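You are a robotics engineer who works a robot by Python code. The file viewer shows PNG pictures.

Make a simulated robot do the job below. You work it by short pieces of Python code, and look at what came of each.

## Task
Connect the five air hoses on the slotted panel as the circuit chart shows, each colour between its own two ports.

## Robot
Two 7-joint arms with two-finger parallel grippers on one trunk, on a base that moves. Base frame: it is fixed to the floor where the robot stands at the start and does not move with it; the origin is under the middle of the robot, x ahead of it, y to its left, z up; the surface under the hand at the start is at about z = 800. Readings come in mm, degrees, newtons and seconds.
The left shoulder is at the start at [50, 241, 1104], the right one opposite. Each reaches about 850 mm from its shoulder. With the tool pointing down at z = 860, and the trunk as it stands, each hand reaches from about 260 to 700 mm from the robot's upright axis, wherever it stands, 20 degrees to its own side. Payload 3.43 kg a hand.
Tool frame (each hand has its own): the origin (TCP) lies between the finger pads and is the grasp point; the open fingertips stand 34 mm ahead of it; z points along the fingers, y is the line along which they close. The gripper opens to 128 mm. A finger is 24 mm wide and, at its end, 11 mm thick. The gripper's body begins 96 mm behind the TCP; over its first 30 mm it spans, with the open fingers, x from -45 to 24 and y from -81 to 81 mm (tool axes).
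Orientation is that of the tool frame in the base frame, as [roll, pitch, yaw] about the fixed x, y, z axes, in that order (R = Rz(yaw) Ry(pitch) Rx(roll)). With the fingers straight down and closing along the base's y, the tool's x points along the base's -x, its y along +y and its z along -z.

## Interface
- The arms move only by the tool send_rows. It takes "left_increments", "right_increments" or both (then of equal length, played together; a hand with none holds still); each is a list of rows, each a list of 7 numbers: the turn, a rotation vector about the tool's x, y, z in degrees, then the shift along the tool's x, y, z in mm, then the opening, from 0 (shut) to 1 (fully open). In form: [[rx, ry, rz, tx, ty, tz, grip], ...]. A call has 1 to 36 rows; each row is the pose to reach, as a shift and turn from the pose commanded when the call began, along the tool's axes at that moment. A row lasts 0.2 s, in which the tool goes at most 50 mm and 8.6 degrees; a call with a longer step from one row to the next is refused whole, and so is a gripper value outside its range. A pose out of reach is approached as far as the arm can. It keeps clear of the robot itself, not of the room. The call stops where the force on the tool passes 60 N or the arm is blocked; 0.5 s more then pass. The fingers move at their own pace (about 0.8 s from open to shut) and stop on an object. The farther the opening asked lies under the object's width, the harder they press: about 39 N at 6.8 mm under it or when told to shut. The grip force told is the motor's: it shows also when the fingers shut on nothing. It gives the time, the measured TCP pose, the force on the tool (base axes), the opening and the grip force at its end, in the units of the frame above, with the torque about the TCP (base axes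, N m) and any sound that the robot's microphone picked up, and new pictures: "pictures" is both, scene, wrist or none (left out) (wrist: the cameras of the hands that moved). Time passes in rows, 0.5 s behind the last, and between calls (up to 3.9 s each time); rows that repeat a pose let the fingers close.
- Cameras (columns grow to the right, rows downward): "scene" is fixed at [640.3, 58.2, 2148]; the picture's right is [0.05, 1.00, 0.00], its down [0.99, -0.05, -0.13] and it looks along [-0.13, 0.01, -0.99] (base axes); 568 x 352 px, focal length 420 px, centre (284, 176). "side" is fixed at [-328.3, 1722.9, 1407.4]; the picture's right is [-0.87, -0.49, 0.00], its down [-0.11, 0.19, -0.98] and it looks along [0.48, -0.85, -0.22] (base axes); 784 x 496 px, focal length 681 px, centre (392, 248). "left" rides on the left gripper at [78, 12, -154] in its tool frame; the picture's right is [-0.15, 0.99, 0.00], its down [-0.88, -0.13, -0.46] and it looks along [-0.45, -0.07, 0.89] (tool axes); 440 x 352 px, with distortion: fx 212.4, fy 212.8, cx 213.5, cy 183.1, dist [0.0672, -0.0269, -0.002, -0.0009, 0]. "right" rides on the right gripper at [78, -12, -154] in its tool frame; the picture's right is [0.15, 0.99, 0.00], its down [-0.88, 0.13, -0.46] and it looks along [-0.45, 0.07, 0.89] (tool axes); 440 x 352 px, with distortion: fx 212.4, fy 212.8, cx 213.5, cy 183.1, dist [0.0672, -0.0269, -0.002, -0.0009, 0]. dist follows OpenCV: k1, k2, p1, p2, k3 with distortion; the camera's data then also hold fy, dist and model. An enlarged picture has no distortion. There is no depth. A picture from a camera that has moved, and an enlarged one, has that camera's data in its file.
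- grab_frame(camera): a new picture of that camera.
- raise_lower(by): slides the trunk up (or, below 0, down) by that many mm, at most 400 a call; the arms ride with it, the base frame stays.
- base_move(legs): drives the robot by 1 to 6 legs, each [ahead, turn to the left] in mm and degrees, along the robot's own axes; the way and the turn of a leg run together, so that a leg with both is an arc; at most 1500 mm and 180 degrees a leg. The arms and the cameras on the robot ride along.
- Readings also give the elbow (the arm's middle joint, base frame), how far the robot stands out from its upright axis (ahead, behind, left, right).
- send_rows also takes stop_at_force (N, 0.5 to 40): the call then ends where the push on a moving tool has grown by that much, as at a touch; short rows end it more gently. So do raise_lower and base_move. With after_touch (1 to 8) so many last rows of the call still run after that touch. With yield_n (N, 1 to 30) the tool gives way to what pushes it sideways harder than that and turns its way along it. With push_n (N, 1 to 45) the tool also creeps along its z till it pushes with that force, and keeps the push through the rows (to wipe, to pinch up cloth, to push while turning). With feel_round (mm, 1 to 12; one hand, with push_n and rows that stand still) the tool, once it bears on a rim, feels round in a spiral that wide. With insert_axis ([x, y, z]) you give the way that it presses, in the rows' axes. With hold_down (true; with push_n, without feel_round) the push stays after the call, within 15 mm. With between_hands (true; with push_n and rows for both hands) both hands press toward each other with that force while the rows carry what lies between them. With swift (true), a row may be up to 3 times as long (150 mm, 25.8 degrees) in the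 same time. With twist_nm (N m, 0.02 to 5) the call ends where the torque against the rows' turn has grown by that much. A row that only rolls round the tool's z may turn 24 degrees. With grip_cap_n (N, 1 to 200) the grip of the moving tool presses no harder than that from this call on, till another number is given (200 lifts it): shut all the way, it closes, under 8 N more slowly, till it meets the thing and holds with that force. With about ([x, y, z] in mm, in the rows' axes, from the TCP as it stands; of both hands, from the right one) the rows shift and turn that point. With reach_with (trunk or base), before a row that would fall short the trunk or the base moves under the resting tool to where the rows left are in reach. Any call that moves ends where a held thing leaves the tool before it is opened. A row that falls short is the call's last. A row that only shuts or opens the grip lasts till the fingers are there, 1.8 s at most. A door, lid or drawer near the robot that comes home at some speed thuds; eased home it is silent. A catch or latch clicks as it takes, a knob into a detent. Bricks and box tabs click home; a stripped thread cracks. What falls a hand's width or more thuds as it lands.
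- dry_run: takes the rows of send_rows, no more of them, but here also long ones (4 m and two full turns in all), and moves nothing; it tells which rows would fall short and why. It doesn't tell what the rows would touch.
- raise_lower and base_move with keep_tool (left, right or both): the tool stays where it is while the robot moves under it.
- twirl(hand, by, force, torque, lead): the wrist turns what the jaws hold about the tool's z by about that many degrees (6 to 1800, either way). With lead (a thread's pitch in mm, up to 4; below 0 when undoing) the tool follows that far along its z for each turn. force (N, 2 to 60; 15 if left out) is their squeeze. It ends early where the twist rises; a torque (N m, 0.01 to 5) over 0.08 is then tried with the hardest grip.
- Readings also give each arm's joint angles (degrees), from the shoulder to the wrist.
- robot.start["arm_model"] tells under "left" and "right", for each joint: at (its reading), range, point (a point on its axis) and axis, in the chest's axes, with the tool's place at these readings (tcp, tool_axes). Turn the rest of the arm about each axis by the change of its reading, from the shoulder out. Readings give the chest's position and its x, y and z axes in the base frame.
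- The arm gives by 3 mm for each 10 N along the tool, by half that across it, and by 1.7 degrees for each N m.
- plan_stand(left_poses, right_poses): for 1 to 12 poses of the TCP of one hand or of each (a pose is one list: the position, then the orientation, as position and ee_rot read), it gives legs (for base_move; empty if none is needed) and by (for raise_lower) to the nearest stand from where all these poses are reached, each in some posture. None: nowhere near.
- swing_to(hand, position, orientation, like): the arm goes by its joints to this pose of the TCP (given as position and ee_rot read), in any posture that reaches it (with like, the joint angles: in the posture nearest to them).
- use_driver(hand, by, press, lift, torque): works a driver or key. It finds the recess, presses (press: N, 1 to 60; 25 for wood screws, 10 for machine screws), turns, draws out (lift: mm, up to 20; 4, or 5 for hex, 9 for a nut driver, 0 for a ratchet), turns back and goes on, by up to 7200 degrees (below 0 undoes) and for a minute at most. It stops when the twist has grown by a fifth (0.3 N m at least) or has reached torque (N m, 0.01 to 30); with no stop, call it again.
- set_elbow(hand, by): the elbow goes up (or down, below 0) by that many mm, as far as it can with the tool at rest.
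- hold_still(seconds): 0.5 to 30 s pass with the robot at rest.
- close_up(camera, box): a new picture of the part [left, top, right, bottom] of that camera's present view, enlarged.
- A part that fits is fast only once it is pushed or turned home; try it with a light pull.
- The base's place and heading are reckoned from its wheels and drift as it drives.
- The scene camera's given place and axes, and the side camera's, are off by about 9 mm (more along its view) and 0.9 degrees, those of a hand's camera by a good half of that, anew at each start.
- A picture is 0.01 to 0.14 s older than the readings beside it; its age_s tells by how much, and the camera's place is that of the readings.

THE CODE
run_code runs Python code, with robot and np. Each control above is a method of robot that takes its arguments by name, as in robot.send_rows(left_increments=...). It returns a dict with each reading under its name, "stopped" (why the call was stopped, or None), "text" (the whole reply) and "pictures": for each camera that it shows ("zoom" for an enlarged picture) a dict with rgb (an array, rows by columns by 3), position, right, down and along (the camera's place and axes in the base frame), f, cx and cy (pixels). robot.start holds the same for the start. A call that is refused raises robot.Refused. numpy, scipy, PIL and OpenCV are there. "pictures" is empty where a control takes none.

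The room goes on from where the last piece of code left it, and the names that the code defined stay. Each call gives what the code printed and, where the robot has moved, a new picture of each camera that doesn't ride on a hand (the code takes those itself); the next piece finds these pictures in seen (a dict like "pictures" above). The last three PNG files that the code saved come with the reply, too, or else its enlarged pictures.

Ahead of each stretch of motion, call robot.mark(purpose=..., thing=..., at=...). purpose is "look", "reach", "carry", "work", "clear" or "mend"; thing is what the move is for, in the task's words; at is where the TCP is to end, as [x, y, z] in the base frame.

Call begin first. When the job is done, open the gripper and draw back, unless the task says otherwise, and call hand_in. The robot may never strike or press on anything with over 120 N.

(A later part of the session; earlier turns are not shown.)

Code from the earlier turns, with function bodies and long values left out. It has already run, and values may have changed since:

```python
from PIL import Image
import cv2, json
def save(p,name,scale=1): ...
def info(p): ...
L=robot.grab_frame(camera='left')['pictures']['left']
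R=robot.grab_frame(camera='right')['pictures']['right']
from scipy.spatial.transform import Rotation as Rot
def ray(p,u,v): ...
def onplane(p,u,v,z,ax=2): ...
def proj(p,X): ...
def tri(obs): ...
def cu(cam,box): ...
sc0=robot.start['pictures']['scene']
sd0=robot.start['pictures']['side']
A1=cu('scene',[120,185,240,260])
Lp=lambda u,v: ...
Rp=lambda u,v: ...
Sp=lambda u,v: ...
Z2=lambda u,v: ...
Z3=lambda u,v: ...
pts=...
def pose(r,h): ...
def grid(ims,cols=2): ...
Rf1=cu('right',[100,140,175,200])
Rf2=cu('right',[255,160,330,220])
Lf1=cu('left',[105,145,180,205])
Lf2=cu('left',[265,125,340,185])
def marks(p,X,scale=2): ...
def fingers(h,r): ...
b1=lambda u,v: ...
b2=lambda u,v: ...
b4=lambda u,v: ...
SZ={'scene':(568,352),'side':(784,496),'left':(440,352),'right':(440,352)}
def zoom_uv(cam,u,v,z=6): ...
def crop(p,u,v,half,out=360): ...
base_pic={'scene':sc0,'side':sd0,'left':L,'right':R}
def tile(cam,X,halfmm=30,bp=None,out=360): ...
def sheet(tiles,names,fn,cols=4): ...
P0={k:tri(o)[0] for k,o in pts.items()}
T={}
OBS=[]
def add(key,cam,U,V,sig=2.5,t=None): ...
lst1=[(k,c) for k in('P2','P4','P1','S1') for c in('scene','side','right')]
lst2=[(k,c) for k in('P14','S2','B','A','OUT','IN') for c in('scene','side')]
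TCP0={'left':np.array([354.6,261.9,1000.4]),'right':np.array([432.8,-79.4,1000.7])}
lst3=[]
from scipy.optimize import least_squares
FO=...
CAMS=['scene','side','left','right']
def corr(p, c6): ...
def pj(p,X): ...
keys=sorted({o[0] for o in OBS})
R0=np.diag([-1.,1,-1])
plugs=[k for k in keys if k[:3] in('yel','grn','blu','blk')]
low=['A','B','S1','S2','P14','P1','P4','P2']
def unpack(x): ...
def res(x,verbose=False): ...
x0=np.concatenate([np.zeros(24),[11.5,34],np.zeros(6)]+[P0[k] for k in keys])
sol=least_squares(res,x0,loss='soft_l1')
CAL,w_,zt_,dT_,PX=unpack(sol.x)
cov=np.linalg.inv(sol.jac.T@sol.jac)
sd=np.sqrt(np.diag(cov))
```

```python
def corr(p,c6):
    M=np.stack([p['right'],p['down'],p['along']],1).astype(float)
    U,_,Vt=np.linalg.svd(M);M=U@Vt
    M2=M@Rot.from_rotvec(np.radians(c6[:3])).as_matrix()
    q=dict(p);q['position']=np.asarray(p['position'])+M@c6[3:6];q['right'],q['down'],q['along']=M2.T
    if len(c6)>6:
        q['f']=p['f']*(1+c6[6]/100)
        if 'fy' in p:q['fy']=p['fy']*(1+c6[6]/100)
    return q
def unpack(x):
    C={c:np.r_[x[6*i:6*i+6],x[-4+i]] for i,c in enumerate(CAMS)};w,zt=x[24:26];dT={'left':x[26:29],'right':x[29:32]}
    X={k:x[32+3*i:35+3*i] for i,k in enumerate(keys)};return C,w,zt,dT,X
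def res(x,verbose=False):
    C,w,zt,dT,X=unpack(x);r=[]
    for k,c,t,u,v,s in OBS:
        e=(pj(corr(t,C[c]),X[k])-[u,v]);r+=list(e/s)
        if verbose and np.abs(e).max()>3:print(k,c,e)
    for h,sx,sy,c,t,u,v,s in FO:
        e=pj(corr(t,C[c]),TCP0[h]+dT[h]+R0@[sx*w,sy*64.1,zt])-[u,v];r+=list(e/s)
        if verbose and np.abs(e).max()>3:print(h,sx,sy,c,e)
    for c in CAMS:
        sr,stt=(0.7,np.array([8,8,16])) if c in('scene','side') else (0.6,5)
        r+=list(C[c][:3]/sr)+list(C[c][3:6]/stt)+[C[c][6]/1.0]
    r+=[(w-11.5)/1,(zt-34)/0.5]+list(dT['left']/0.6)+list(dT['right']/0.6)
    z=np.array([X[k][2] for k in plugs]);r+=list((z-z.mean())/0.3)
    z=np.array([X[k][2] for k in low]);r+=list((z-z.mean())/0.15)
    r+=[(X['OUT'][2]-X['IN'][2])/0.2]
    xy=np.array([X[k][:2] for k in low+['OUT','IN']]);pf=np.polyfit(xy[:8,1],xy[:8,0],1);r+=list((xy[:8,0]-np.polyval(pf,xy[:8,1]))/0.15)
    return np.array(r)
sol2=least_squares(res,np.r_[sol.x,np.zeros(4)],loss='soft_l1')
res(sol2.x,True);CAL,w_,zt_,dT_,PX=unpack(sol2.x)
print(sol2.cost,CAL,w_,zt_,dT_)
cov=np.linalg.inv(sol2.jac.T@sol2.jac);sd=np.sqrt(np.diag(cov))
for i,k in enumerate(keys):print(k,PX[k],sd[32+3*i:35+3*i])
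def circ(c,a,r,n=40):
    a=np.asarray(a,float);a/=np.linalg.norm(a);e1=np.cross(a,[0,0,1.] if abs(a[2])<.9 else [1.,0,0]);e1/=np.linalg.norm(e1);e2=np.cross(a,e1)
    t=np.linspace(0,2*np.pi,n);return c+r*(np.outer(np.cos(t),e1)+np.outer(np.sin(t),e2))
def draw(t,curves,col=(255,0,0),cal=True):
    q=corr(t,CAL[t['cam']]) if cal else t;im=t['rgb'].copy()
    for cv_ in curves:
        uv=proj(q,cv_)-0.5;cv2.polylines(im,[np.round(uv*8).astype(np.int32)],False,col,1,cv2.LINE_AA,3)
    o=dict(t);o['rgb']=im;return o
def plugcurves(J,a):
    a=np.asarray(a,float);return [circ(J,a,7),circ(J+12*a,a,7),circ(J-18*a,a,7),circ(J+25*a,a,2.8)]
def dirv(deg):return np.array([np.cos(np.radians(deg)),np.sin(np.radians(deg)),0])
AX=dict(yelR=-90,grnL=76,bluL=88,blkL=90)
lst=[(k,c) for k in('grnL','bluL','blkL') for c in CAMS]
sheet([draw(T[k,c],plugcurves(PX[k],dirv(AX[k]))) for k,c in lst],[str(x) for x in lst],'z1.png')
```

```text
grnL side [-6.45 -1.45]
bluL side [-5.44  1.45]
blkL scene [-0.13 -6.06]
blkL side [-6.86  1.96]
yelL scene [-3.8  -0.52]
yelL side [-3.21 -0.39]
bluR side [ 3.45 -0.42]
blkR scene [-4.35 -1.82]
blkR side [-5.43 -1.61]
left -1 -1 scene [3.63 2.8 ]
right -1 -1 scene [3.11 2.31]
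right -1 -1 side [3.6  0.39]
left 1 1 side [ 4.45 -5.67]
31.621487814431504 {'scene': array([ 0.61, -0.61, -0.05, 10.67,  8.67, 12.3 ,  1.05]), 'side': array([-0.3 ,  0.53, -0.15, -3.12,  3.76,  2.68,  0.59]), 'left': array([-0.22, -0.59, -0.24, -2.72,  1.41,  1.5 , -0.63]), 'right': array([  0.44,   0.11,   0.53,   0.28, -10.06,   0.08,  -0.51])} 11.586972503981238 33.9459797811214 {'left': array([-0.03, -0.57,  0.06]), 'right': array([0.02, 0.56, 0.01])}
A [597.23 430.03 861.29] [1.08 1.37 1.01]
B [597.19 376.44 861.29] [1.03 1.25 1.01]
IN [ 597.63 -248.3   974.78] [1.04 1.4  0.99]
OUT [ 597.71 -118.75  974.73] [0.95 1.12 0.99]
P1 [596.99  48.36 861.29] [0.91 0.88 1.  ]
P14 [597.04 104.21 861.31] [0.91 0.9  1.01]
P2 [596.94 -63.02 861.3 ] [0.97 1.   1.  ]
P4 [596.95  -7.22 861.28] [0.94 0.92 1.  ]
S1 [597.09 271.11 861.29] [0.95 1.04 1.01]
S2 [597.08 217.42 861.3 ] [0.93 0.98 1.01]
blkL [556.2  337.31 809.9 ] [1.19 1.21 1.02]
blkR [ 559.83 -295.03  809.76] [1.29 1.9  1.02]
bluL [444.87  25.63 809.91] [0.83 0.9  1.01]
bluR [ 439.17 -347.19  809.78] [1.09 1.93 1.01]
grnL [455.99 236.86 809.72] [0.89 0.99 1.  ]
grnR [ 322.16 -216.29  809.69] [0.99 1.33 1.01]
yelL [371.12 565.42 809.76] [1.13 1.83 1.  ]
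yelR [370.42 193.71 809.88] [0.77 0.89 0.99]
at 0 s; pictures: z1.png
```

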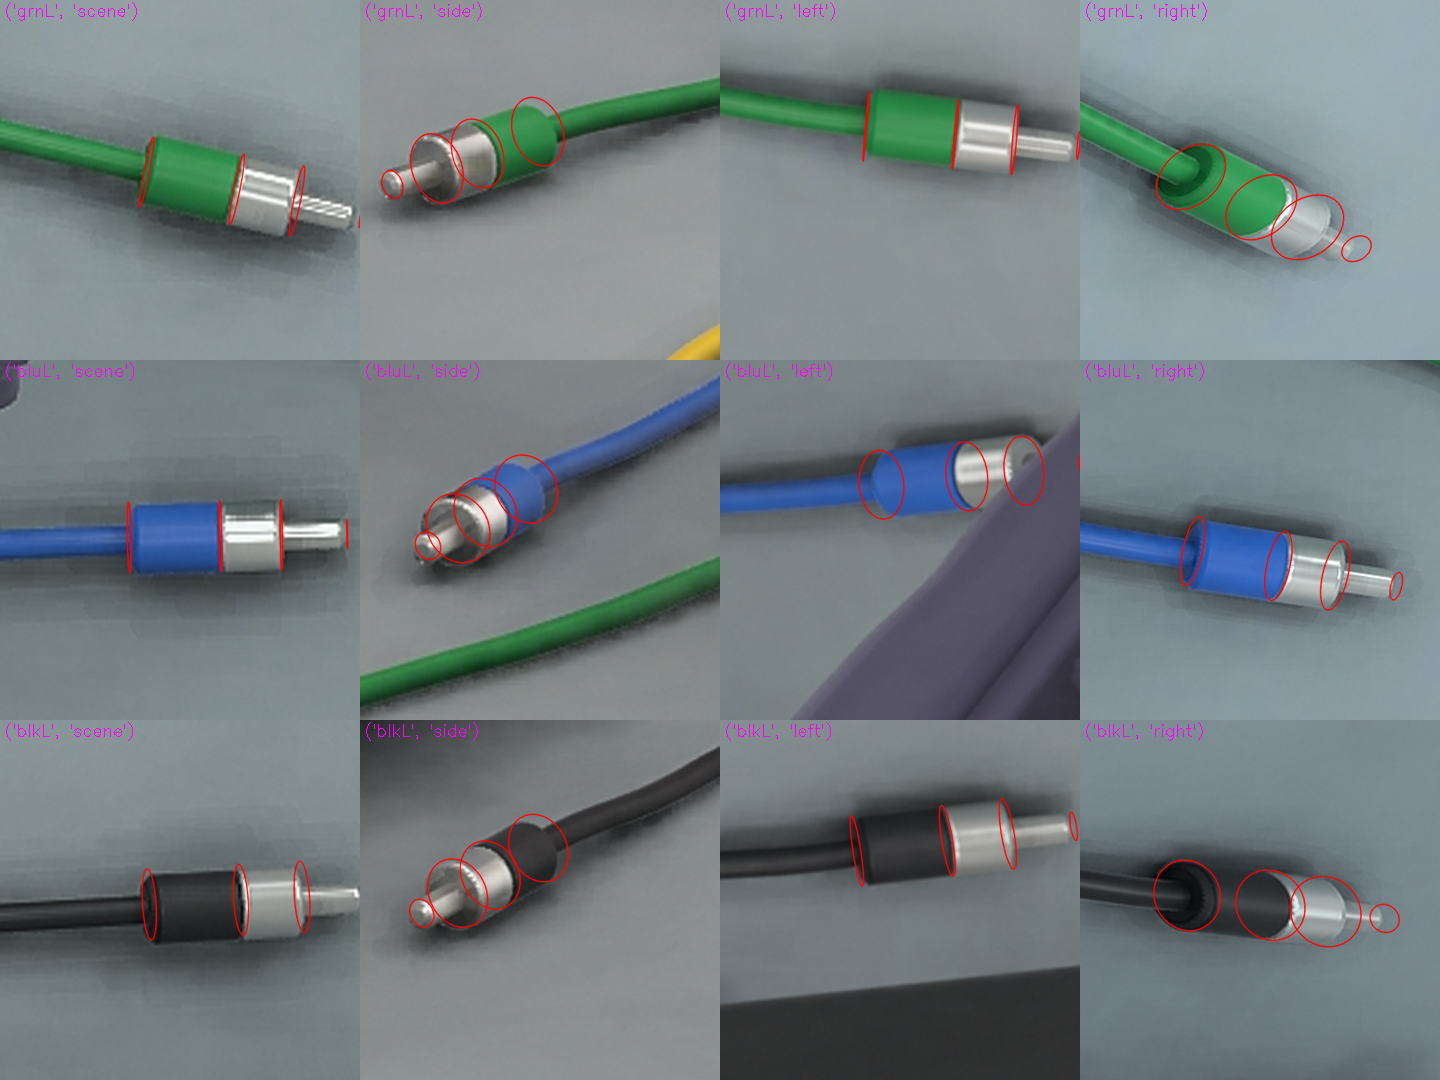

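```python
for i,o in enumerate(OBS):
    if o[1]=='side' and o[0] in('grnL','bluL','blkL','yelL','blkR'): OBS[i]=(o[0],o[1],o[2],o[3]-6,o[4],3.5)
sol2=least_squares(res,sol2.x,loss='soft_l1');CAL,w_,zt_,dT_,PX=unpack(sol2.x)
print(sol2.cost,CAL);print({k:v.round(1).tolist() for k,v in PX.items()})
def C(p,cam=None): return corr(p,CAL[cam or p['cam']])
ZP=np.mean([PX[k][2] for k in plugs]);print('ZP',ZP)
def axis_from(t,tip,rear):
    a=onplane(C(t),*tip,ZP)-onplane(C(t),*rear,ZP);return np.degrees(np.arctan2(a[1],a[0])),np.linalg.norm(a)
print('grnR',axis_from(T['grnR','right'],(1100-1080,447-360),(1293-1080,547-360)))
print('grnL',axis_from(T['grnL','scene'],(352,578-360),(148,532-360)),axis_from(T['grnL','left'],(1073-720,507-360),(868-720,483-360)))
from scipy.interpolate import PchipInterpolator
TILT=10
def Rplug(yaw,tilt=TILT,lean=0,pitch=0):
    # yaw: heading of the plug's tip; lean: roll about the plug axis (+ = hand leans to the plug's right); pitch: tip up
    t=np.radians(tilt);z=np.array([np.sin(t),0,-np.cos(t)]);x=np.array([-np.cos(t),0,-np.sin(t)])
    M=np.stack([x,np.cross(z,x),z],1)
    return Rot.from_euler('z',yaw,degrees=True).as_matrix()@Rot.from_euler('y',-pitch,degrees=True).as_matrix()@Rot.from_euler('x',lean,degrees=True).as_matrix()@M
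def Jtool(tilt=TILT,clear=1.2,back=3):
    # junction of the plug in the tool frame for a grasp on the table
    t=np.radians(tilt);below=7-clear-11.5*np.sin(t)
    G=np.array([0,0,34-below/np.cos(t)]);a=np.array([-np.cos(t),0,np.sin(t)])
    return G+back*a,a
def tcp_for(J,Rm,jt): return np.asarray(J,float)-Rm@jt
cmd={h:[TCP0[h]+dT_[h],R0.copy(),1.0] for h in('left','right')}
def plan(wp,v=38,w=6.5,ease=True,nmin=3,start=None):
    start=start or cmd
    hs=list(wp);K=len(wp[hs[0]]);D={}
    d=np.zeros(K)
    for h in hs:
        p0,r0,g0=start[h]
        P=[p0]+[np.asarray(x[0],float) for x in wp[h]];Rs=[r0]+[x[1] for x in wp[h]];G=[g0]+[x[2] for x in wp[h]]
        rv=[Rot.from_matrix(r0.T@r).as_rotvec(degrees=True) for r in Rs]
        for i in range(K):
            ang=np.degrees(Rot.from_matrix(Rs[i].T@Rs[i+1]).magnitude())
            d[i]=max(d[i],np.linalg.norm(P[i+1]-P[i])/v,ang/w,0.3)
        D[h]=np.c_[np.array(rv),np.array(P),G]
    kn=np.r_[0,np.cumsum(d)]
    n=max(nmin,int(np.ceil(kn[-1]+(2 if ease else 0))))
    while True:
        vel=np.ones(n)
        if ease:
            vel=np.minimum(1,np.minimum((np.arange(n)+0.7)/2.5,(n-np.arange(n)-0.4)/3))
        s=np.cumsum(vel)/vel.sum()*kn[-1];rows={};ok=True
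        for h in hs:
            p0,r0,g0=start[h]
            Y=PchipInterpolator(kn,D[h])(np.minimum(s,kn[-1])) if K>1 else D[h][0]+np.outer(s/kn[-1],D[h][1]-D[h][0])
            r=np.c_[Y[:,:3],(Y[:,3:6]-p0)@r0,np.clip(Y[:,6],0,1)];rows[h]=r
            full=np.vstack([np.zeros(7),r]);rr=Rot.from_rotvec(full[:,:3],degrees=True)
            if np.linalg.norm(np.diff(full[:,3:6],axis=0),axis=1).max()>min(49,v*1.35) or np.degrees((rr[:-1].inv()*rr[1:]).magnitude()).max()>min(8.4,w*1.35): ok=False
        if ok: return rows
        n+=1
def kw(rows): return {h+'_increments':np.round(r,3).tolist() for h,r in rows.items()}
def brief(r,hs=('left','right')):
    print('t',r['time'],'stopped:',r['stopped'],'base',r['robot x, y, heading'],'chest',r['chest position'])
    for h in hs:
        p,Rm=pose(r,h)
        print(h,'pos',p,'err',p-cmd[h][0],'roterr',Rot.from_matrix(Rm@cmd[h][1].T).as_rotvec(degrees=True),'F',r[h+'_contact_force'],'Tq',r[h+'_torque'],'open',r[h+'_opening'],'gf',r[h+'_gripper_force'],'\n    q',r[h+'_joint angles'],'elbow',r[h+'_elbow'])
LOG=[]
def send(rows,quiet=False,**k):
    global last
    r=robot.send_rows(**kw(rows),**k);last=r;LOG.append(r['text'])
    for h,x in rows.items():
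        p0,r0,_=cmd[h];e=x[-1]
        cmd[h]=[p0+r0@e[3:6],r0@Rot.from_rotvec(e[:3],degrees=True).as_matrix(),e[6]]
    if not quiet: brief(r,list(rows))
    if r['stopped'] or k.get('push_n') or k.get('yield_n'):
        print(r['text'][:600])
        for h in rows: p,Rm=pose(r,h);cmd[h][0]=p;cmd[h][1]=Rm
    return r
def dry(rows):
    r=robot.dry_run(**kw(rows));print(r['text']);return r
JT,AT=Jtool();print(JT,AT)
```

```text
21.306204112238113 {'scene': array([ 0.48, -0.53, -0.06,  9.  ,  6.03, 15.34,  0.82]), 'side': array([-0.32,  0.49, -0.14, -1.86,  3.26,  1.81,  0.5 ]), 'left': array([-0.32, -0.47, -0.21, -3.21,  1.04,  1.29, -0.53]), 'right': array([  0.37,   0.12,   0.53,   0.31, -10.27,  -0.44,  -0.25])}
{'A': [597.5, 430.3, 861.2], 'B': [597.4, 376.7, 861.2], 'IN': [597.7, -248.1, 974.8], 'OUT': [597.8, -118.7, 974.8], 'P1': [597.3, 48.5, 861.2], 'P14': [597.3, 104.3, 861.2], 'P2': [597.2, -62.9, 861.2], 'P4': [597.2, -7.1, 861.2], 'S1': [597.4, 271.3, 861.2], 'S2': [597.3, 217.6, 861.2], 'blkL': [557.0, 337.8, 809.6], 'blkR': [560.4, -294.7, 809.5], 'bluL': [445.4, 25.9, 809.6], 'bluR': [439.5, -346.9, 809.5], 'grnL': [456.6, 237.1, 809.5], 'grnR': [322.3, -216.1, 809.4], 'yelL': [371.6, 566.2, 809.5], 'yelR': [370.7, 193.9, 809.6]}
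ZP 809.5424099588067
grnR (np.float64(-107.41956460710811), np.float64(39.468352279216234))
grnL (np.float64(74.21528072981413), np.float64(40.95039969313659)) (np.float64(74.13504095973266), np.float64(41.67625385271855))
[-2.95  0.   30.66] [-0.98  0.    0.17]
at 0 s; pictures: none, as the robot has not moved
```

```python
def rel(h,poses):
    p0,r0,_=cmd[h]
    return np.array([np.r_[Rot.from_matrix(r0.T@r).as_rotvec(degrees=True),(np.asarray(p)-p0)@r0,0.3] for p,r in poses])
def PG(J,yaw,dz=0,lean=0,tilt=TILT): 
    Rm=Rplug(yaw,tilt,lean);return tcp_for(np.asarray(J,float)+[0,0,dz],Rm,JT),Rm
def PP(port,gap=0,lean=0,jt=None):
    # gap: distance of the plug's tip from the port's face
    Rm=Rplug(0,TILT,lean);return tcp_for(PX[port]-[24+gap,0,0],Rm,JT if jt is None else jt),Rm
seqL=[PG(PX['grnL'],74.2,50),PG(PX['grnL'],74.2),PG(PX['grnL'],74.2,50),PG([490,80,880],40),PP('P2',15),PP('P2',-12)]
seqR=[PG(PX['grnR'],-107.4,50),PG(PX['grnR'],-107.4),PG(PX['grnR'],-107.4,50),PG([430,-240,930],-50),PP('IN',15),PP('IN',-12)]
r=dry({'left':rel('left',seqL),'right':rel('right',seqR)});print(r.keys())
print('blue');
seqL=[PG(PX['bluL'],88,50),PG(PX['bluL'],88),PG(PX['bluL'],88,80),PG([490,250,900],40),PP('B',15),PP('B',-12)]
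seqR=[PG(PX['bluR'],-90,50),PG(PX['bluR'],-90),PG(PX['bluR'],-90,80),PG([450,0,900],-50),PP('S1',15,35),PP('S1',-12,35)]
r=dry({'left':rel('left',seqL)});r=dry({'right':rel('right',seqR)})
print('yellow')
seqL=[PG(PX['yelL'],90,50),PG(PX['yelL'],90),PG(PX['yelL'],90,80),PG([490,350,900],40),PP('S2',15),PP('S2',-12)]
seqR=[PG(PX['yelR'],-90,50),PG(PX['yelR'],-90),PG(PX['yelR'],-90,80),PG([450,100,900],-50),PP('P14',15,10),PP('P14',-12,10)]
r=dry({'left':rel('left',seqL)});r=dry({'right':rel('right',seqR)})
```

```text
left hand would fall short: row 4, 5, 6 (row 4: joint 1, 2 at its end (1 is at the shoulder); short by 108.0 mm and 24.0 degrees; another posture of the arm reaches the last pose; with reach_with the robot looks for a place from which the rows are in reach)
dict_keys(['stopped', 'text', 'left hand would fall short', 'pictures'])
blue
left hand would fall short: row 1, 2, 3, 4 (row 1: joint 1, 2 at its end (1 is at the shoulder); short by 131.0 mm and 40.0 degrees; another posture of the arm reaches the last pose; with reach_with the robot looks for a place from which the rows are in reach)
right hand would fall short: row 5, 6 (row 5: the arm would meet the robot's body; short by 6.0 mm and 1.0 degrees; no clear posture reaches the last pose from here; it does with the base 100.0 mm ahead and 0.0 to the left; it does with the tool turned by [10.0, -10.0, -5.0] degrees about the base axes; with reach_with the robot looks for a place from which the rows are in reach)
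yellow
every row is in reach
right hand would fall short: row 1, 2, 3, 4 (row 1: the arm would meet the other arm; short by 86.0 mm and 25.0 degrees; another posture of the arm reaches the last pose; with reach_with the robot looks for a place from which the rows are in reach)
at 0 s; pictures: scene, side
```

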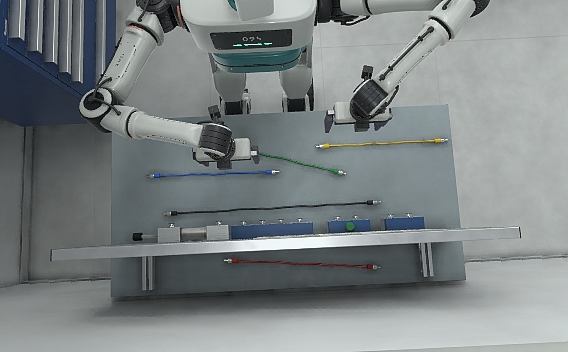

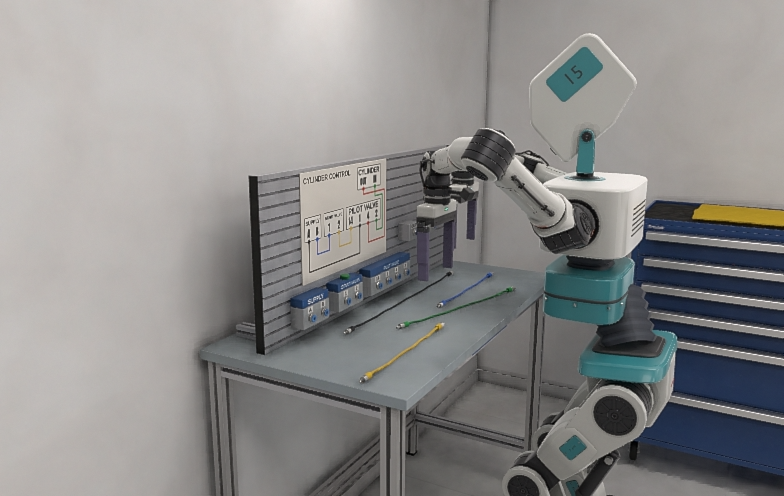

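```python
AM=robot.start['arm_model']
def fk(h,q,chest=(0,0,1104.6),head=0):
    m=AM[h];Rc=np.eye(3);tc=np.zeros(3);P=[]
    for i in range(7):
        a=np.array(m['axis'][i]);a=a/np.linalg.norm(a);p=np.array(m['point'][i])
        P.append(Rc@p+tc)
        Ri=Rot.from_rotvec(a*np.radians(q[i]-m['at'][i])).as_matrix()
        tc=tc+Rc@(p-Ri@p);Rc=Rc@Ri
    H=Rot.from_euler('z',head,degrees=True).as_matrix();c=np.asarray(chest,float)
    return H@(Rc@np.array(m['tcp'])+tc)+c,H@Rc@np.array(m['tool_axes']).T,np.array(P)@H.T+c
def ik(h,p,Rm,q0,chest=(0,0,1104.6),head=0,wq=0.02,extra=None):
    lo,hi=np.array(AM[h]['range']).T;q0=np.clip(np.array(q0,float),lo+2.01,hi-2.01)
    def f(q):
        a,b,P=fk(h,q,chest,head)
        r=np.r_[a-p,4*Rot.from_matrix(b@Rm.T).as_rotvec(degrees=True),wq*(q-q0)]
        return np.r_[r,extra(q,P)] if extra else r
    s=least_squares(f,q0,bounds=(lo+2,hi-2));return s.x,np.linalg.norm(s.fun[:6])
qL=np.array(AM['left']['at']);qR=np.array(AM['right']['at'])
tgt=PG(PX['grnL'],74.2,130)
for like in [(110,30,-85,90,100,-100,120),(130,45,-110,100,110,-90,120),(150,50,-135,100,120,-80,120),(90,35,-70,95,90,-105,120)]:
    q,e=ik('left',*tgt,like);print('q',q.round(0),e.round(2),'elbow',fk('left',q)[2][3])
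    path=np.array([fk('left',qL+(q-qL)*s)[0] for s in np.linspace(0,1,7)]);print(path.round(0).tolist())
    qq=q
    for nm,ps in [('grasp',PG(PX['grnL'],74.2)),('P2',PP('P2',-12)),('bluL',PG(PX['bluL'],88)),('B',PP('B',-12))]:
        qq,e=ik('left',*ps,qq);print('   ',nm,qq.round(0),e.round(2))
```

```text
q [ 106.   43.  -93.  104.   96. -102.  134.] 0.0 elbow [ 279.77  440.13 1168.84]
[[354.0, 262.0, 1001.0], [358.0, 353.0, 1011.0], [355.0, 385.0, 983.0], [372.0, 358.0, 948.0], [399.0, 298.0, 931.0], [426.0, 245.0, 938.0], [454.0, 229.0, 969.0]]
    grasp [  93.   44. -100.  106.   83.  -89.  137.] 0.0
    P2 [ 94.  -8. -93.  48.  87. -84.  57.] 0.04
    bluL [  93.    7. -100.   85.   92.  -90.  166.] 0.02
    B [ 96.  53. -97.  76.  90. -80.  23.] 0.02
q [ 124.   40. -116.  104.  106.  -88.  131.] 0.0 elbow [ 261.5   426.99 1235.91]
[[354.0, 262.0, 1001.0], [358.0, 349.0, 1009.0], [361.0, 366.0, 978.0], [383.0, 317.0, 947.0], [405.0, 243.0, 936.0], [423.0, 201.0, 939.0], [454.0, 229.0, 969.0]]
    grasp [ 111.   39. -123.  106.   93.  -75.  137.] 0.0
    P2 [ 100.  -10. -107.   48.  101.  -78.   56.] 0.04
    bluL [ 112.   -0. -124.   85.  114.  -70.  161.] 0.02
    B [ 113.   49. -124.   76.  105.  -69.   22.] 0.02
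q [ 137.   32. -135.  104.  118.  -76.  126.] 0.0 elbow [ 243.38  395.36 1292.57]
[[354.0, 262.0, 1001.0], [358.0, 343.0, 1005.0], [367.0, 340.0, 973.0], [390.0, 265.0, 949.0], [401.0, 179.0, 941.0], [412.0, 155.0, 935.0], [454.0, 229.0, 969.0]]
    grasp [ 123.   30. -141.  106.  105.  -61.  135.] 0.0
    P2 [ 105.  -12. -118.   48.  114.  -72.   55.] 0.04
    bluL [ 125.  -12. -142.   85.  139.  -56.  149.] 0.02
    B [ 123.   42. -144.   76.  119.  -60.   18.] 0.02
q [  92.   42.  -75.  104.   88. -113.  134.] 0.0 elbow [ 291.83  435.73 1117.6 ]
[[354.0, 262.0, 1001.0], [358.0, 354.0, 1012.0], [353.0, 395.0, 986.0], [365.0, 380.0, 948.0], [394.0, 328.0, 928.0], [425.0, 270.0, 934.0], [454.0, 229.0, 969.0]]
    grasp [ 79.  44. -82. 106.  75. -99. 135.] 0.0
    P2 [ 89.  -9. -83.  48.  76. -89.  56.] 0.04
    bluL [  78.    8.  -81.   85.   75. -106.  164.] 0.02
    B [ 83.  52. -75.  76.  79. -89.  23.] 0.02
at 0 s; pictures: none, as the robot has not moved
```

```python
def eul(Rm): return Rot.from_matrix(Rm).as_euler('xyz',degrees=True).round(2).tolist()
def mark(purpose,thing,at): robot.mark(purpose=purpose,thing=thing,at=[round(float(x),1) for x in at])
tgt=PG(PX['grnL'],74.2,115)
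q,e=ik('left',*tgt,(115,42,-104,104,100,-95,132));print(q,e)
mark('reach','left plug of the green hose',PG(PX['grnL'],74.2)[0])
r=robot.swing_to(hand='left',position=tgt[0].round(1).tolist(),orientation=eul(tgt[1]),like=q.round(1).tolist());last=r
cmd['left'][0]=tgt[0].round(1);cmd['left'][1]=tgt[1]
brief(r);print(r['text'][:300])
```

```text
[ 113.5    42.75 -104.99  104.58   99.58  -93.99  133.27] 0.00032664918472638803
t 5.0 stopped: None base [-0.1, -0.7, 0.0] chest [-0.5, 0.1, 1102.7]
left pos [454.3 229.7 953.9] err [ 0.   0.5 -0.3] roterr [ 0.03  0.09 -0.08] F [-0.5, 0.3, -0.2] Tq [0.01, 0.0, 0.0] open 128.4 gf 0.1 
    q [110.6, 43.2, -101.0, 104.5, 98.0, -96.5, 133.5] elbow [275.0, 440.0, 1183.2]
right pos [ 432.   -80.1 1000.6] err [-0.86 -1.34 -0.12] roterr [ 0.  -0.  -0.1] F [-0.8, 0.8, 0.3] Tq [-0.01, -0.01, -0.02] open 128.0 gf 0.1 
    q [102.1, 24.9, -81.0, 96.3, -77.3, 102.5, -106.3] elbow [331.2, -352.4, 1165.9]
time: 5.0
left_position: [454.3, 229.7, 953.9]
left_ee_rot: [179.9, 10.0, -105.9]
left_contact_force: [-0.5, 0.3, -0.2]
left_torque: [0.01, 0.0, 0.0]
left_opening: 128.4
left_gripper_force: 0.1
left_joint angles: [110.6, 43.2, -101.0, 104.5, 98.0, -96.5, 133.5]
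left_elbow: [275.0, 440.0, 1183.2]
rig
at 5 s; pictures: scene, side
```

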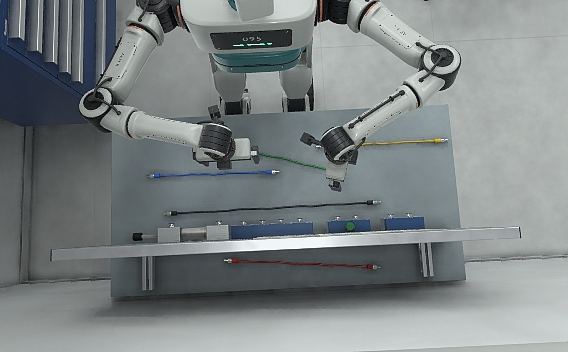

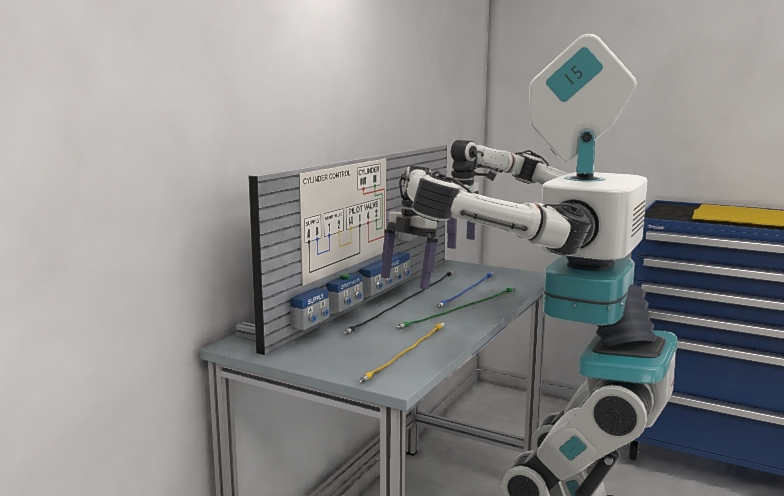

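```python
seqL=[PG(PX['grnL'],74.2,22),PG(PX['grnL'],74.2),PG(PX['grnL'],74.2,50),PG([490,80,880],40),PP('P2',15),PP('P2',-12)]
seqR=[PG(PX['grnR'],-107.4,22),PG(PX['grnR'],-107.4),PG(PX['grnR'],-107.4,50),PG([430,-240,930],-50),PP('IN',15),PP('IN',-12)]
r=dry({'left':rel('left',seqL),'right':rel('right',seqR)})
GO=0.27
if 'every row' in r['text']:
    mark('reach','both plugs of the green hose',PG(PX['grnR'],-107.4)[0])
    rows=plan({'left':[(*PG(PX['grnL'],74.2,60),0.35),(*PG(PX['grnL'],74.2,20),GO)],'right':[(*PG(PX['grnR'],-107.4,60),0.35),(*PG(PX['grnR'],-107.4,20),GO)]})
    print(len(rows['left']))
    r=send(rows)
    def htile(h,X,half=35,out=700):
        bp=robot.grab_frame(camera=h)['pictures'][h];bp['cam']=h
        u,v=proj(C(bp),X)[0];d=(np.asarray(X)-bp['position'])@bp['along']
        z=min(6,352/(2*half*212.4/d))
        p=zoom_uv(h,u,v,z);p['cam']=h;u,v=proj(C(p),X)[0]
        q=crop(p,u,v,half*p['f']/d,out);return q
    tl=htile('left',PX['grnL']);tr=htile('right',PX['grnR'])
    sheet([draw(tl,plugcurves(PX['grnL'],dirv(74.2))),draw(tr,plugcurves(PX['grnR'],dirv(-107.4)))],['L','R'],'z1.png',2)
```

```text
every row is in reach
28
t 11.7 stopped: None base [-0.1, -0.7, 0.0] chest [1.1, -0.5, 1103.5]
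left pos [455.3 227.8 860. ] err [ 0.98 -1.42  0.83] roterr [ 0.19 -0.05  0.1 ] F [0.2, 0.6, -0.4] Tq [0.01, 0.01, 0.01] open 34.6 gf 0.0 
    q [101.4, 43.1, -106.7, 106.5, 88.4, -86.6, 136.7] elbow [288.1, 439.8, 1147.8]
right pos [ 324.  -208.7  858.3] err [-0.81 -0.46 -0.81] roterr [ 0.25  0.13 -0.03] F [-0.2, -1.0, 0.5] Tq [0.03, -0.01, 0.01] open 39.0 gf 0.1 
    q [101.1, 47.9, -105.1, 129.5, -87.1, 89.8, 7.7] elbow [269.2, -458.0, 1144.3]
at 12 s; pictures: scene, side, z1.png
```

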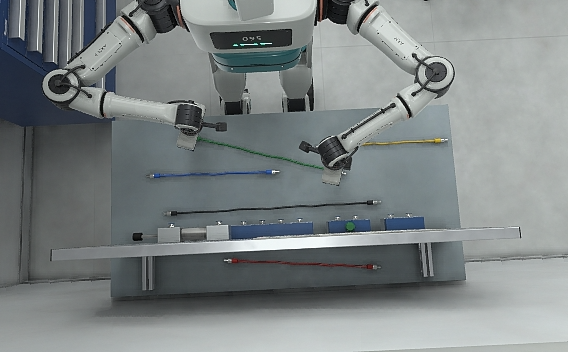

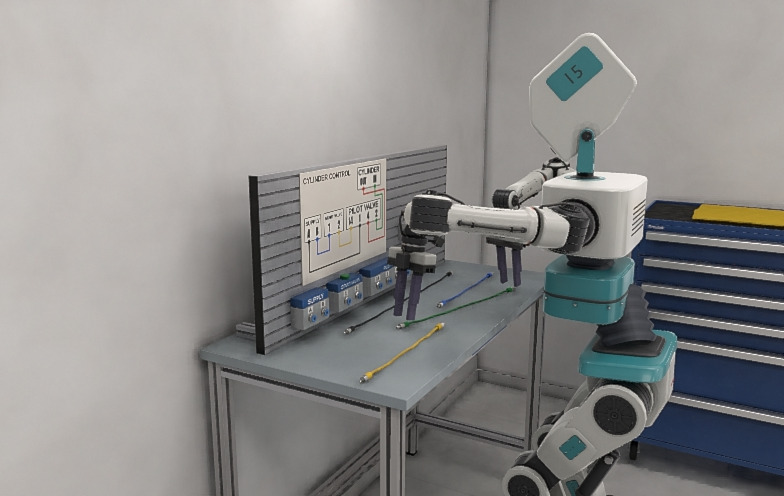

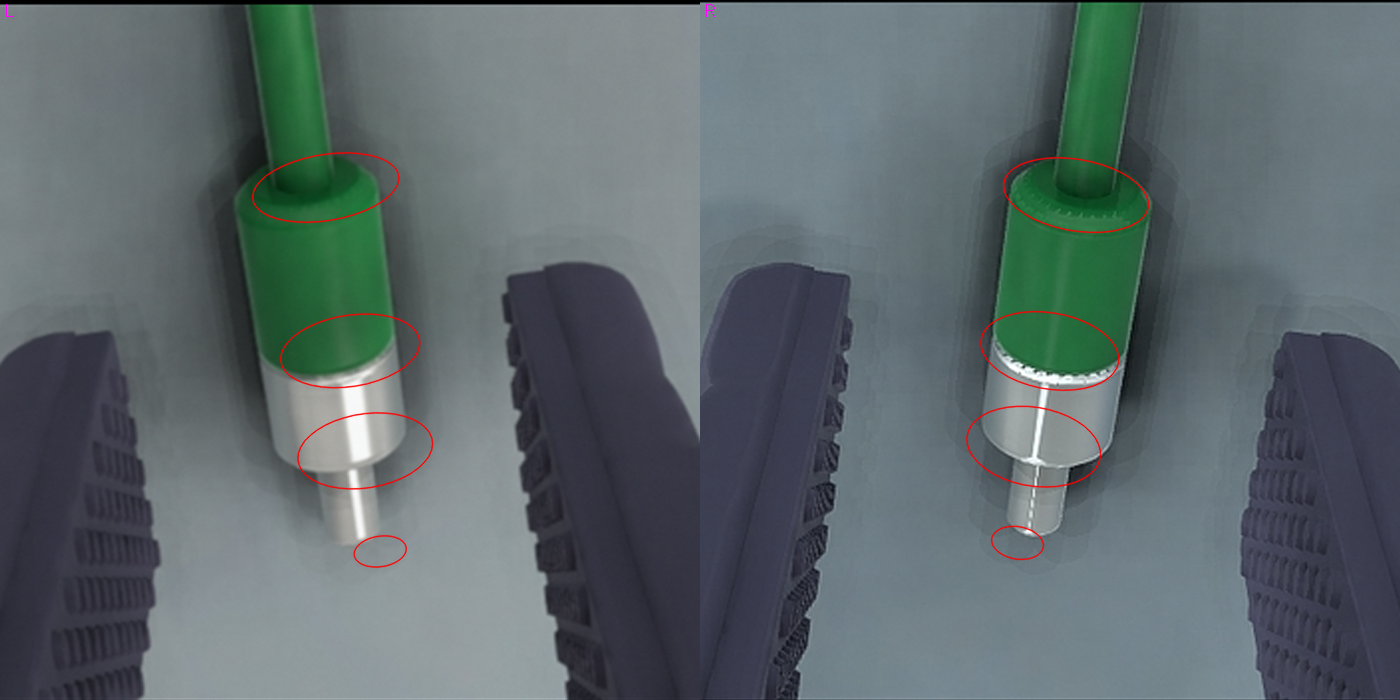

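```python
CT={}
for h,p in(('left',L),('right',R)):
    q=C(p,h);o=TCP0[h]+dT_[h]
    CT[h]=(R0.T@(q['position']-o),R0.T@np.stack([q['right'],q['down'],q['along']],1));print(h,CT[h][0])
def HC(t,h=None,pose_=None):
    h=h or t['cam'];p,Rm=pose_ or cmd[h][:2]
    q=dict(t);q['position']=p+Rm@CT[h][0];q['right'],q['down'],q['along']=(Rm@CT[h][1]).T
    s=1+CAL[h][6]/100;q['f']=t['f']*s
    if 'fy' in t:q['fy']=t['fy']*s
    return q
for h,t,J,tip,rear in(('left',tl,(328,345),(351,535),(306,188)),('right',tr,(360,349),(335,524),(381,194))):
    q=HC(t);a=onplane(q,*tip,ZP)-onplane(q,*rear,ZP)
    print(h,onplane(q,*J,ZP),np.degrees(np.arctan2(a[1],a[0])),np.linalg.norm(a))
print(PX['grnL'],PX['grnR'])
```

```text
left [  75.42    8.53 -152.57]
right [  86.05  -12.81 -150.  ]
left [455.75 236.39 809.54] 72.87354969164981 40.337678405881796
right [ 323.04 -216.65  809.54] -106.07150149405746 40.50942737392186
[456.56 237.15 809.49] [ 322.35 -216.09  809.43]
at 12 s; pictures: none, as the robot has not moved
```

```python
JL=np.array([456.0,236.6,ZP]);JR=np.array([322.9,-216.5,ZP])
rows=plan({'left':[(*PG(JL,73.5),GO)],'right':[(*PG(JR,-106.5),GO)]},v=6)
r=send(rows,stop_at_force=4)
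def grip(hs,g,n=1,**k):
    return send({h:np.tile([0,0,0,0,0,0,g],(n,1)).astype(float) for h in hs},**k)
def held(h,half=35,out=700):
    p,Rm=cmd[h][:2];X=p+Rm@(JT+6*AT)
    bp=robot.grab_frame(camera=h)['pictures'][h];bp['cam']=h
    u,v=proj(HC(bp),X)[0];d=(X-HC(bp)['position'])@HC(bp)['along']
    z=min(6,352/(2.1*half*212.4/d))
    pz=zoom_uv(h,u,v,z);pz['cam']=h;u,v=proj(HC(pz),X)[0]
    return HC(crop(pz,u,v,half*pz['f']/d,out))
def heldcurves(h,jt=None,at=None):
    p,Rm=cmd[h][:2];return plugcurves(p+Rm@(JT if jt is None else jt),Rm@(AT if at is None else at))
def plugcurves(J,a):
    a=np.asarray(a,float);return [circ(J,a,7),circ(J+11*a,a,7),circ(J-17.5*a,a,7),circ(J+23.5*a,a,2.5)]
if not r['stopped']:
    r=grip(('left','right'),0)
    tl=held('left');tr=held('right')
    sheet([draw(tl,heldcurves('left'),cal=False),draw(tr,heldcurves('right'),cal=False)],['L','R'],'z1.png',2)
```

```text
t 13.4 stopped: None base [-0.1, -0.7, 0.0] chest [0.7, -0.5, 1102.2]
left pos [454.2 227.4 839.9] err [ 0.54 -1.31  0.68] roterr [ 0.19 -0.06  0.3 ] F [0.3, -0.2, -0.3] Tq [-0.04, -0.02, 0.01] open 34.6 gf 0.2 
    q [99.3, 42.8, -107.5, 106.5, 86.4, -84.8, 137.0] elbow [289.5, 438.5, 1136.5]
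right pos [ 325.1 -209.9  838.3] err [-0.14 -1.29 -0.92] roterr [ 0.08  0.28 -0.45] F [-0.7, 0.6, 0.4] Tq [0.03, 0.0, 0.03] open 34.9 gf 0.1 
    q [100.0, 47.5, -108.1, 129.2, -90.0, 87.3, 7.4] elbow [271.0, -457.1, 1136.3]
t 14.1 stopped: None base [-0.1, -0.7, 0.0] chest [-0.3, 0.1, 1105.7]
left pos [454.3 227.3 840.3] err [ 0.64 -1.41  1.08] roterr [ 0.19 -0.06  0.3 ] F [-0.2, -0.4, 0.3] Tq [0.0, 0.01, -0.02] open 12.5 gf 39.4 
    q [99.6, 42.6, -108.3, 106.4, 86.4, -84.1, 137.1] elbow [290.0, 436.2, 1140.7]
right pos [ 325.1 -209.9  838.6] err [-0.14 -1.29 -0.62] roterr [0.06 0.19 0.17] F [0.5, 0.3, 1.3] Tq [0.0, 0.0, -0.01] open 12.9 gf 39.0 
    q [99.7, 47.4, -108.4, 129.2, -90.6, 87.1, 7.0] elbow [268.8, -457.2, 1137.6]
at 14 s; pictures: scene, side, z1.png
```

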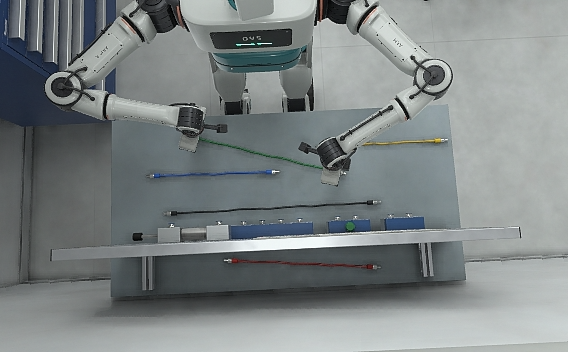

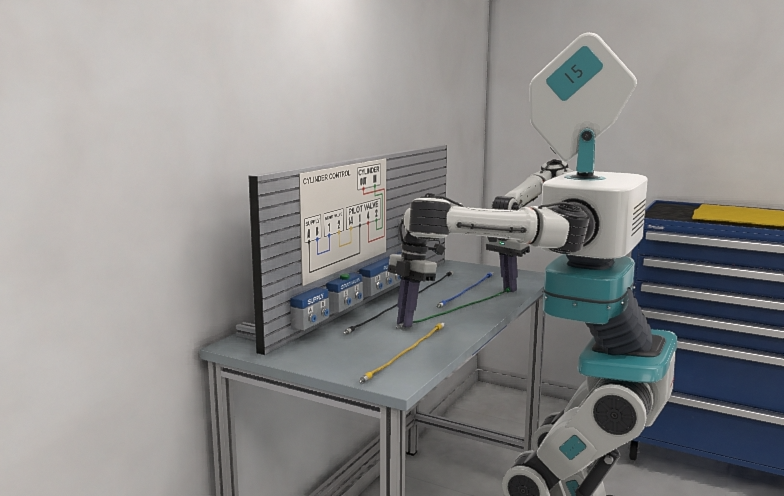

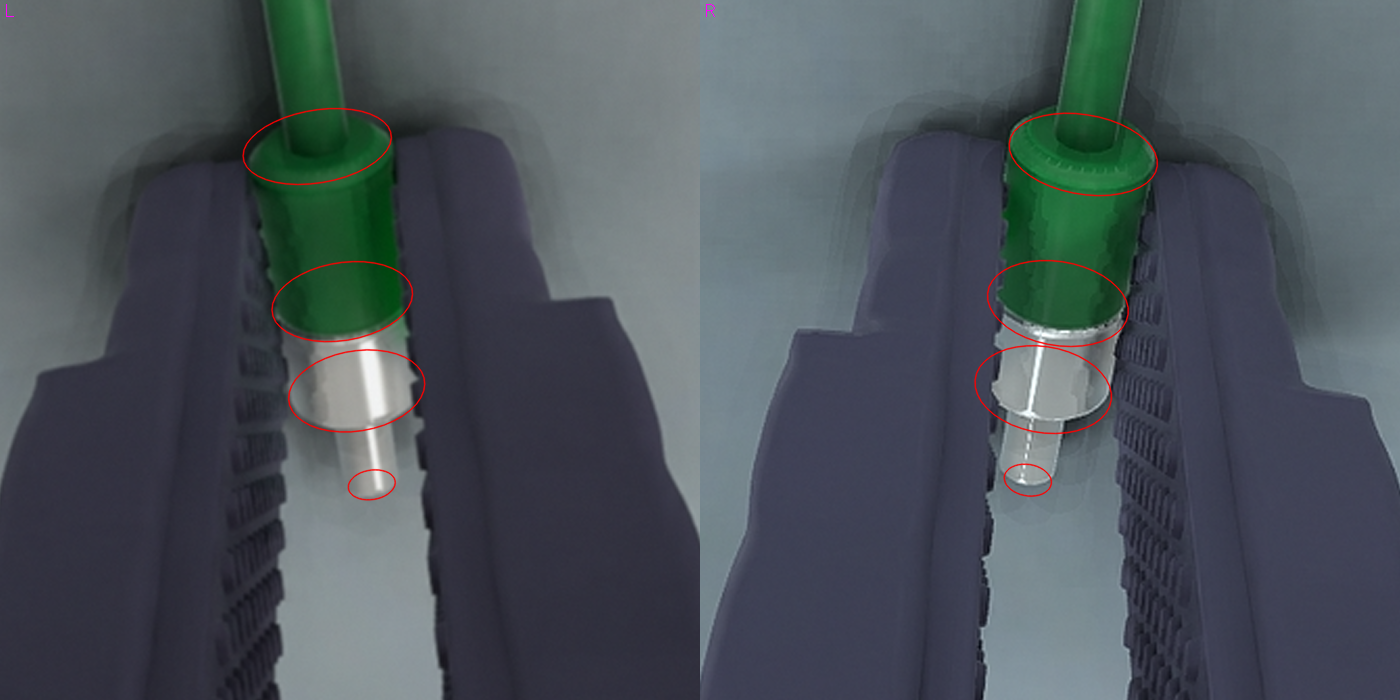

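```python
wl=[(*PG(JL+[-2,-15,40],70),0),(*PG([500,70,872],38),0),(*PP('P2',30),0),(*PP('P2',6),0)]
wr=[(*PG(JR+[6,3,45],-100),0),(*PG([440,-238,935],-50),0),(*PP('IN',30),0),(*PP('IN',6),0)]
rows=plan({'left':wl,'right':wr},v=36,w=6.5);print(len(rows['left']))
def Jpath(rows,h):
    p0,r0,_=cmd[h];return np.array([p0+r0@x[3:6]+r0@Rot.from_rotvec(x[:3],degrees=True).apply(JT) for x in rows[h]])
print(np.linalg.norm(Jpath(rows,'left')-Jpath(rows,'right'),axis=1).round(0))
d=dry(rows)
def portcurves(k): return [circ(PX[k],[1,0,0],3.5),circ(PX[k],[1,0,0],9)]
def stile(cam,X,half=35,out=700):
    t=tile(cam,X,half,bp=C(base_pic[cam],cam),out=out) if False else None
    u,v=proj(C(base_pic[cam],cam),X)[0];p=zoom_uv(cam,u,v);p['cam']=cam;q=C(p);u,v=proj(q,X)[0]
    d=(np.asarray(X)-q['position'])@q['along'];return C(crop(p,u,v,half*q['f']/d,out))
if 'every row' in d['text']:
    mark('carry','green hose to pilot valve 2 and cylinder IN',PP('P2',6)[0])
    r=send(rows)
    tl=held('left');tr=held('right')
    sl=stile('side',PX['P2']-[15,0,0]);sr=stile('side',PX['IN']-[15,0,0])
    sheet([draw(tl,heldcurves('left')[3:]+portcurves('P2'),cal=False),draw(tr,heldcurves('right')[3:]+portcurves('IN'),cal=False),draw(sl,heldcurves('left')[3:]+portcurves('P2'),cal=False),draw(sr,heldcurves('right')[3:]+portcurves('IN'),cal=False)],['L','R','sL','sR'],'z1.png',2)
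```

```text
21
[468. 458. 444. 429. 413. 397. 380. 363. 346. 330. 315. 298. 281. 264. 248. 235. 225. 219. 217. 217. 217.]
every row is in reach
t 18.9 stopped: None base [-0.1, -0.7, 0.0] chest [-0.3, -0.3, 1105.0]
left pos [557.8 -62.7 891.2] err [-1.18  0.19  0.31] roterr [ 0.1  -0.1  -0.28] F [0.0, 0.1, 0.0] Tq [0.01, 0.01, 0.02] open 12.5 gf 38.7 
    q [95.8, -5.8, -96.5, 55.6, 89.8, -82.7, 61.5] elbow [354.5, 192.3, 1133.9]
right pos [ 558.3 -248.9 1002.7] err [-1.16 -0.78 -1.81] roterr [-0.1  -0.3  -0.12] F [-0.2, 0.0, -0.8] Tq [-0.02, -0.07, -0.01] open 12.9 gf 38.7 
    q [107.1, 41.5, -92.1, 82.9, -85.3, 93.0, -138.4] elbow [285.1, -432.2, 1176.0]
at 19 s; pictures: scene, side, z1.png
```

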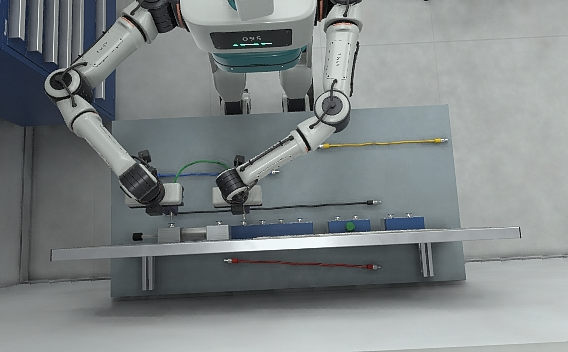

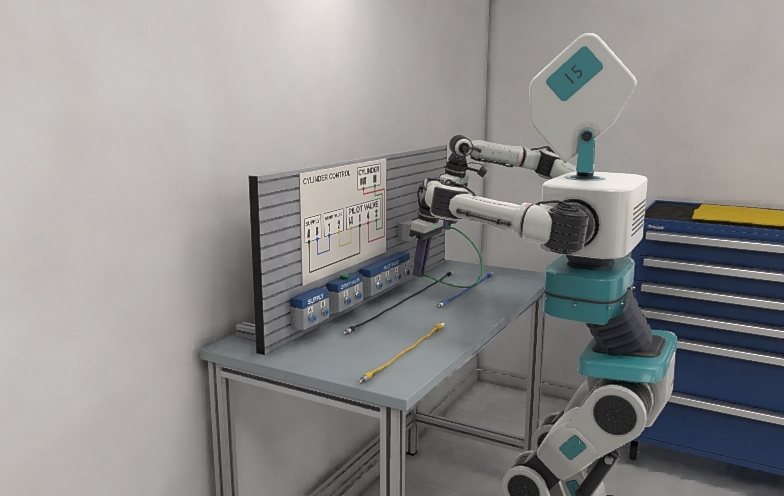

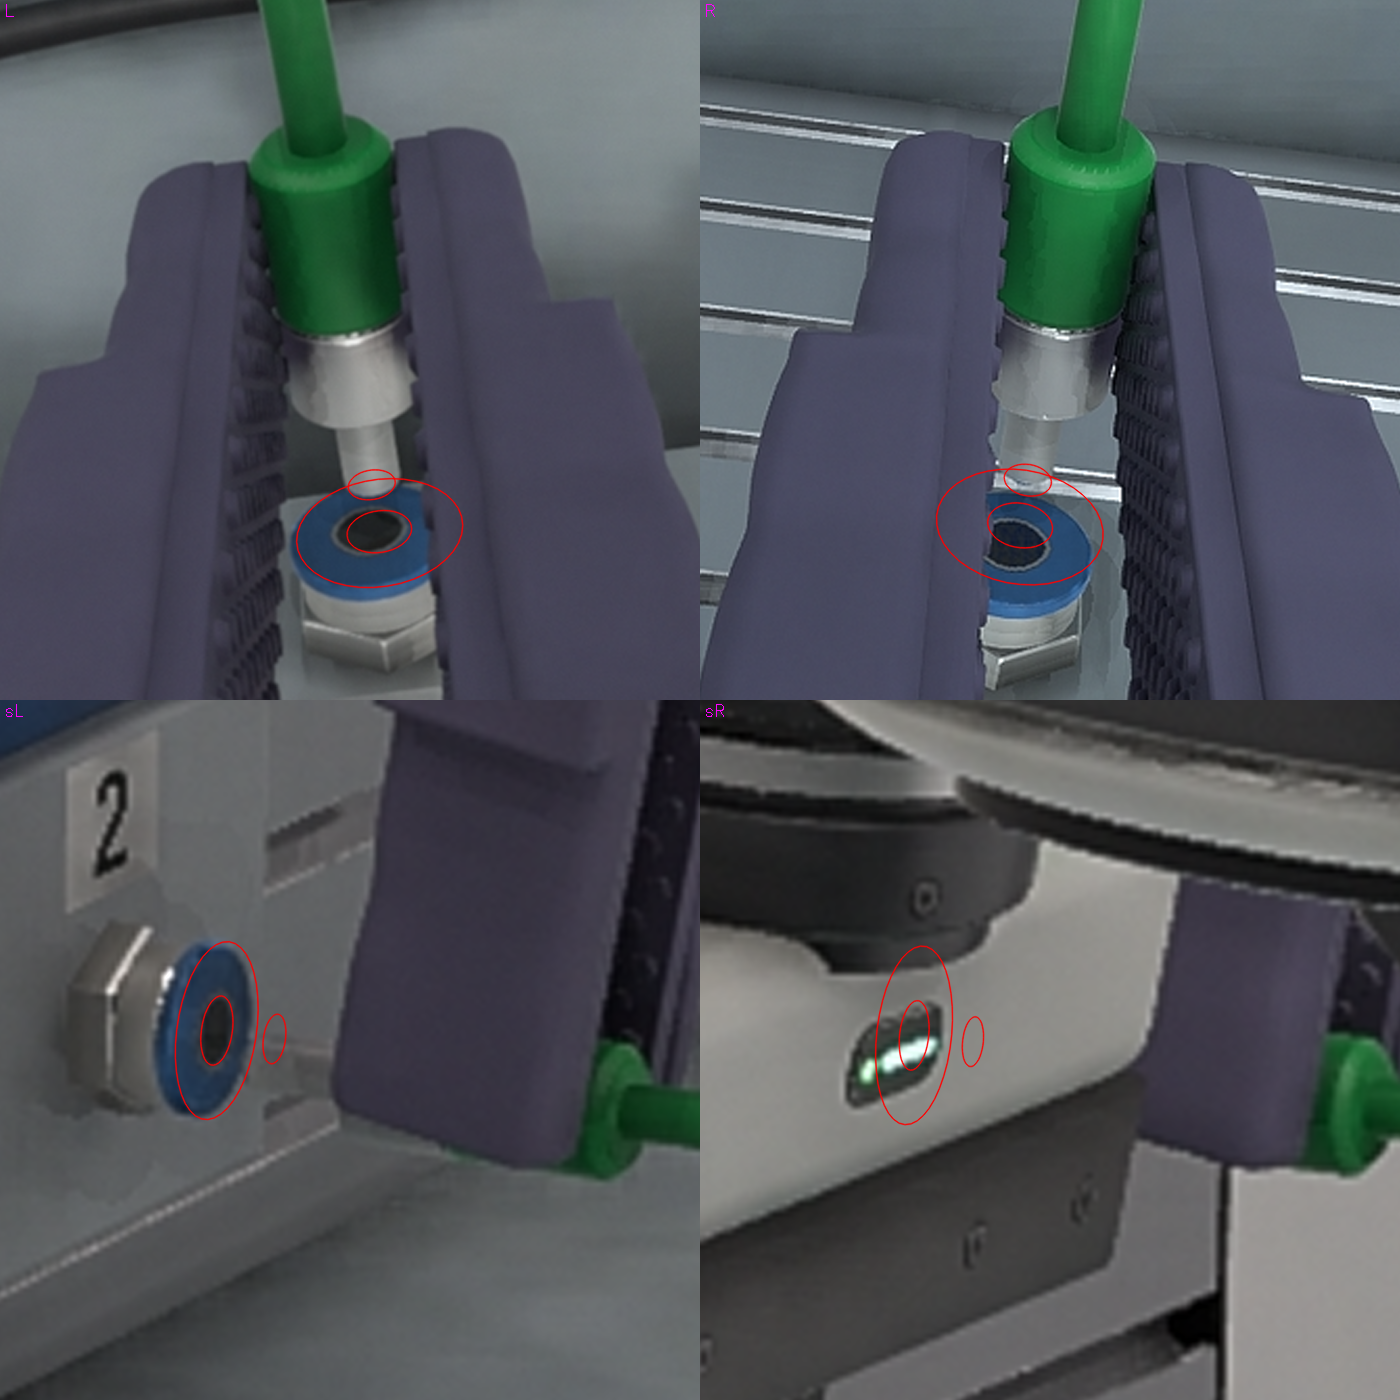

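```python
sl2=stile('side',PX['P2']-[12,0,0],18);
pr=cmd['right'][0]+cmd['right'][1]@JT
sr2=stile('side',pr-[10,0,0],25);sl3=stile('side',cmd['left'][0]+cmd['left'][1]@JT-[10,0,0],25)
sc2=stile('scene',PX['IN']-[12,0,0],30)
def fingercurves(h,o=12.7):
    p,Rm=cmd[h][:2]
    return [np.array([p+Rm@[sx*11.6,s*o/2,z] for sx,z in((-1,0),(-1,34),(1,34),(1,0))]) for s in(1,)]
sheet([sl2,draw(sl3,heldcurves('left')+fingercurves('left'),cal=False),draw(sr2,heldcurves('right')+fingercurves('right'),cal=False),draw(sc2,heldcurves('right')[3:]+portcurves('IN'),cal=False)],['sl','sl3','sr','sc'],'z1.png',2)
```

```text
at 19 s; pictures: z1.png
```

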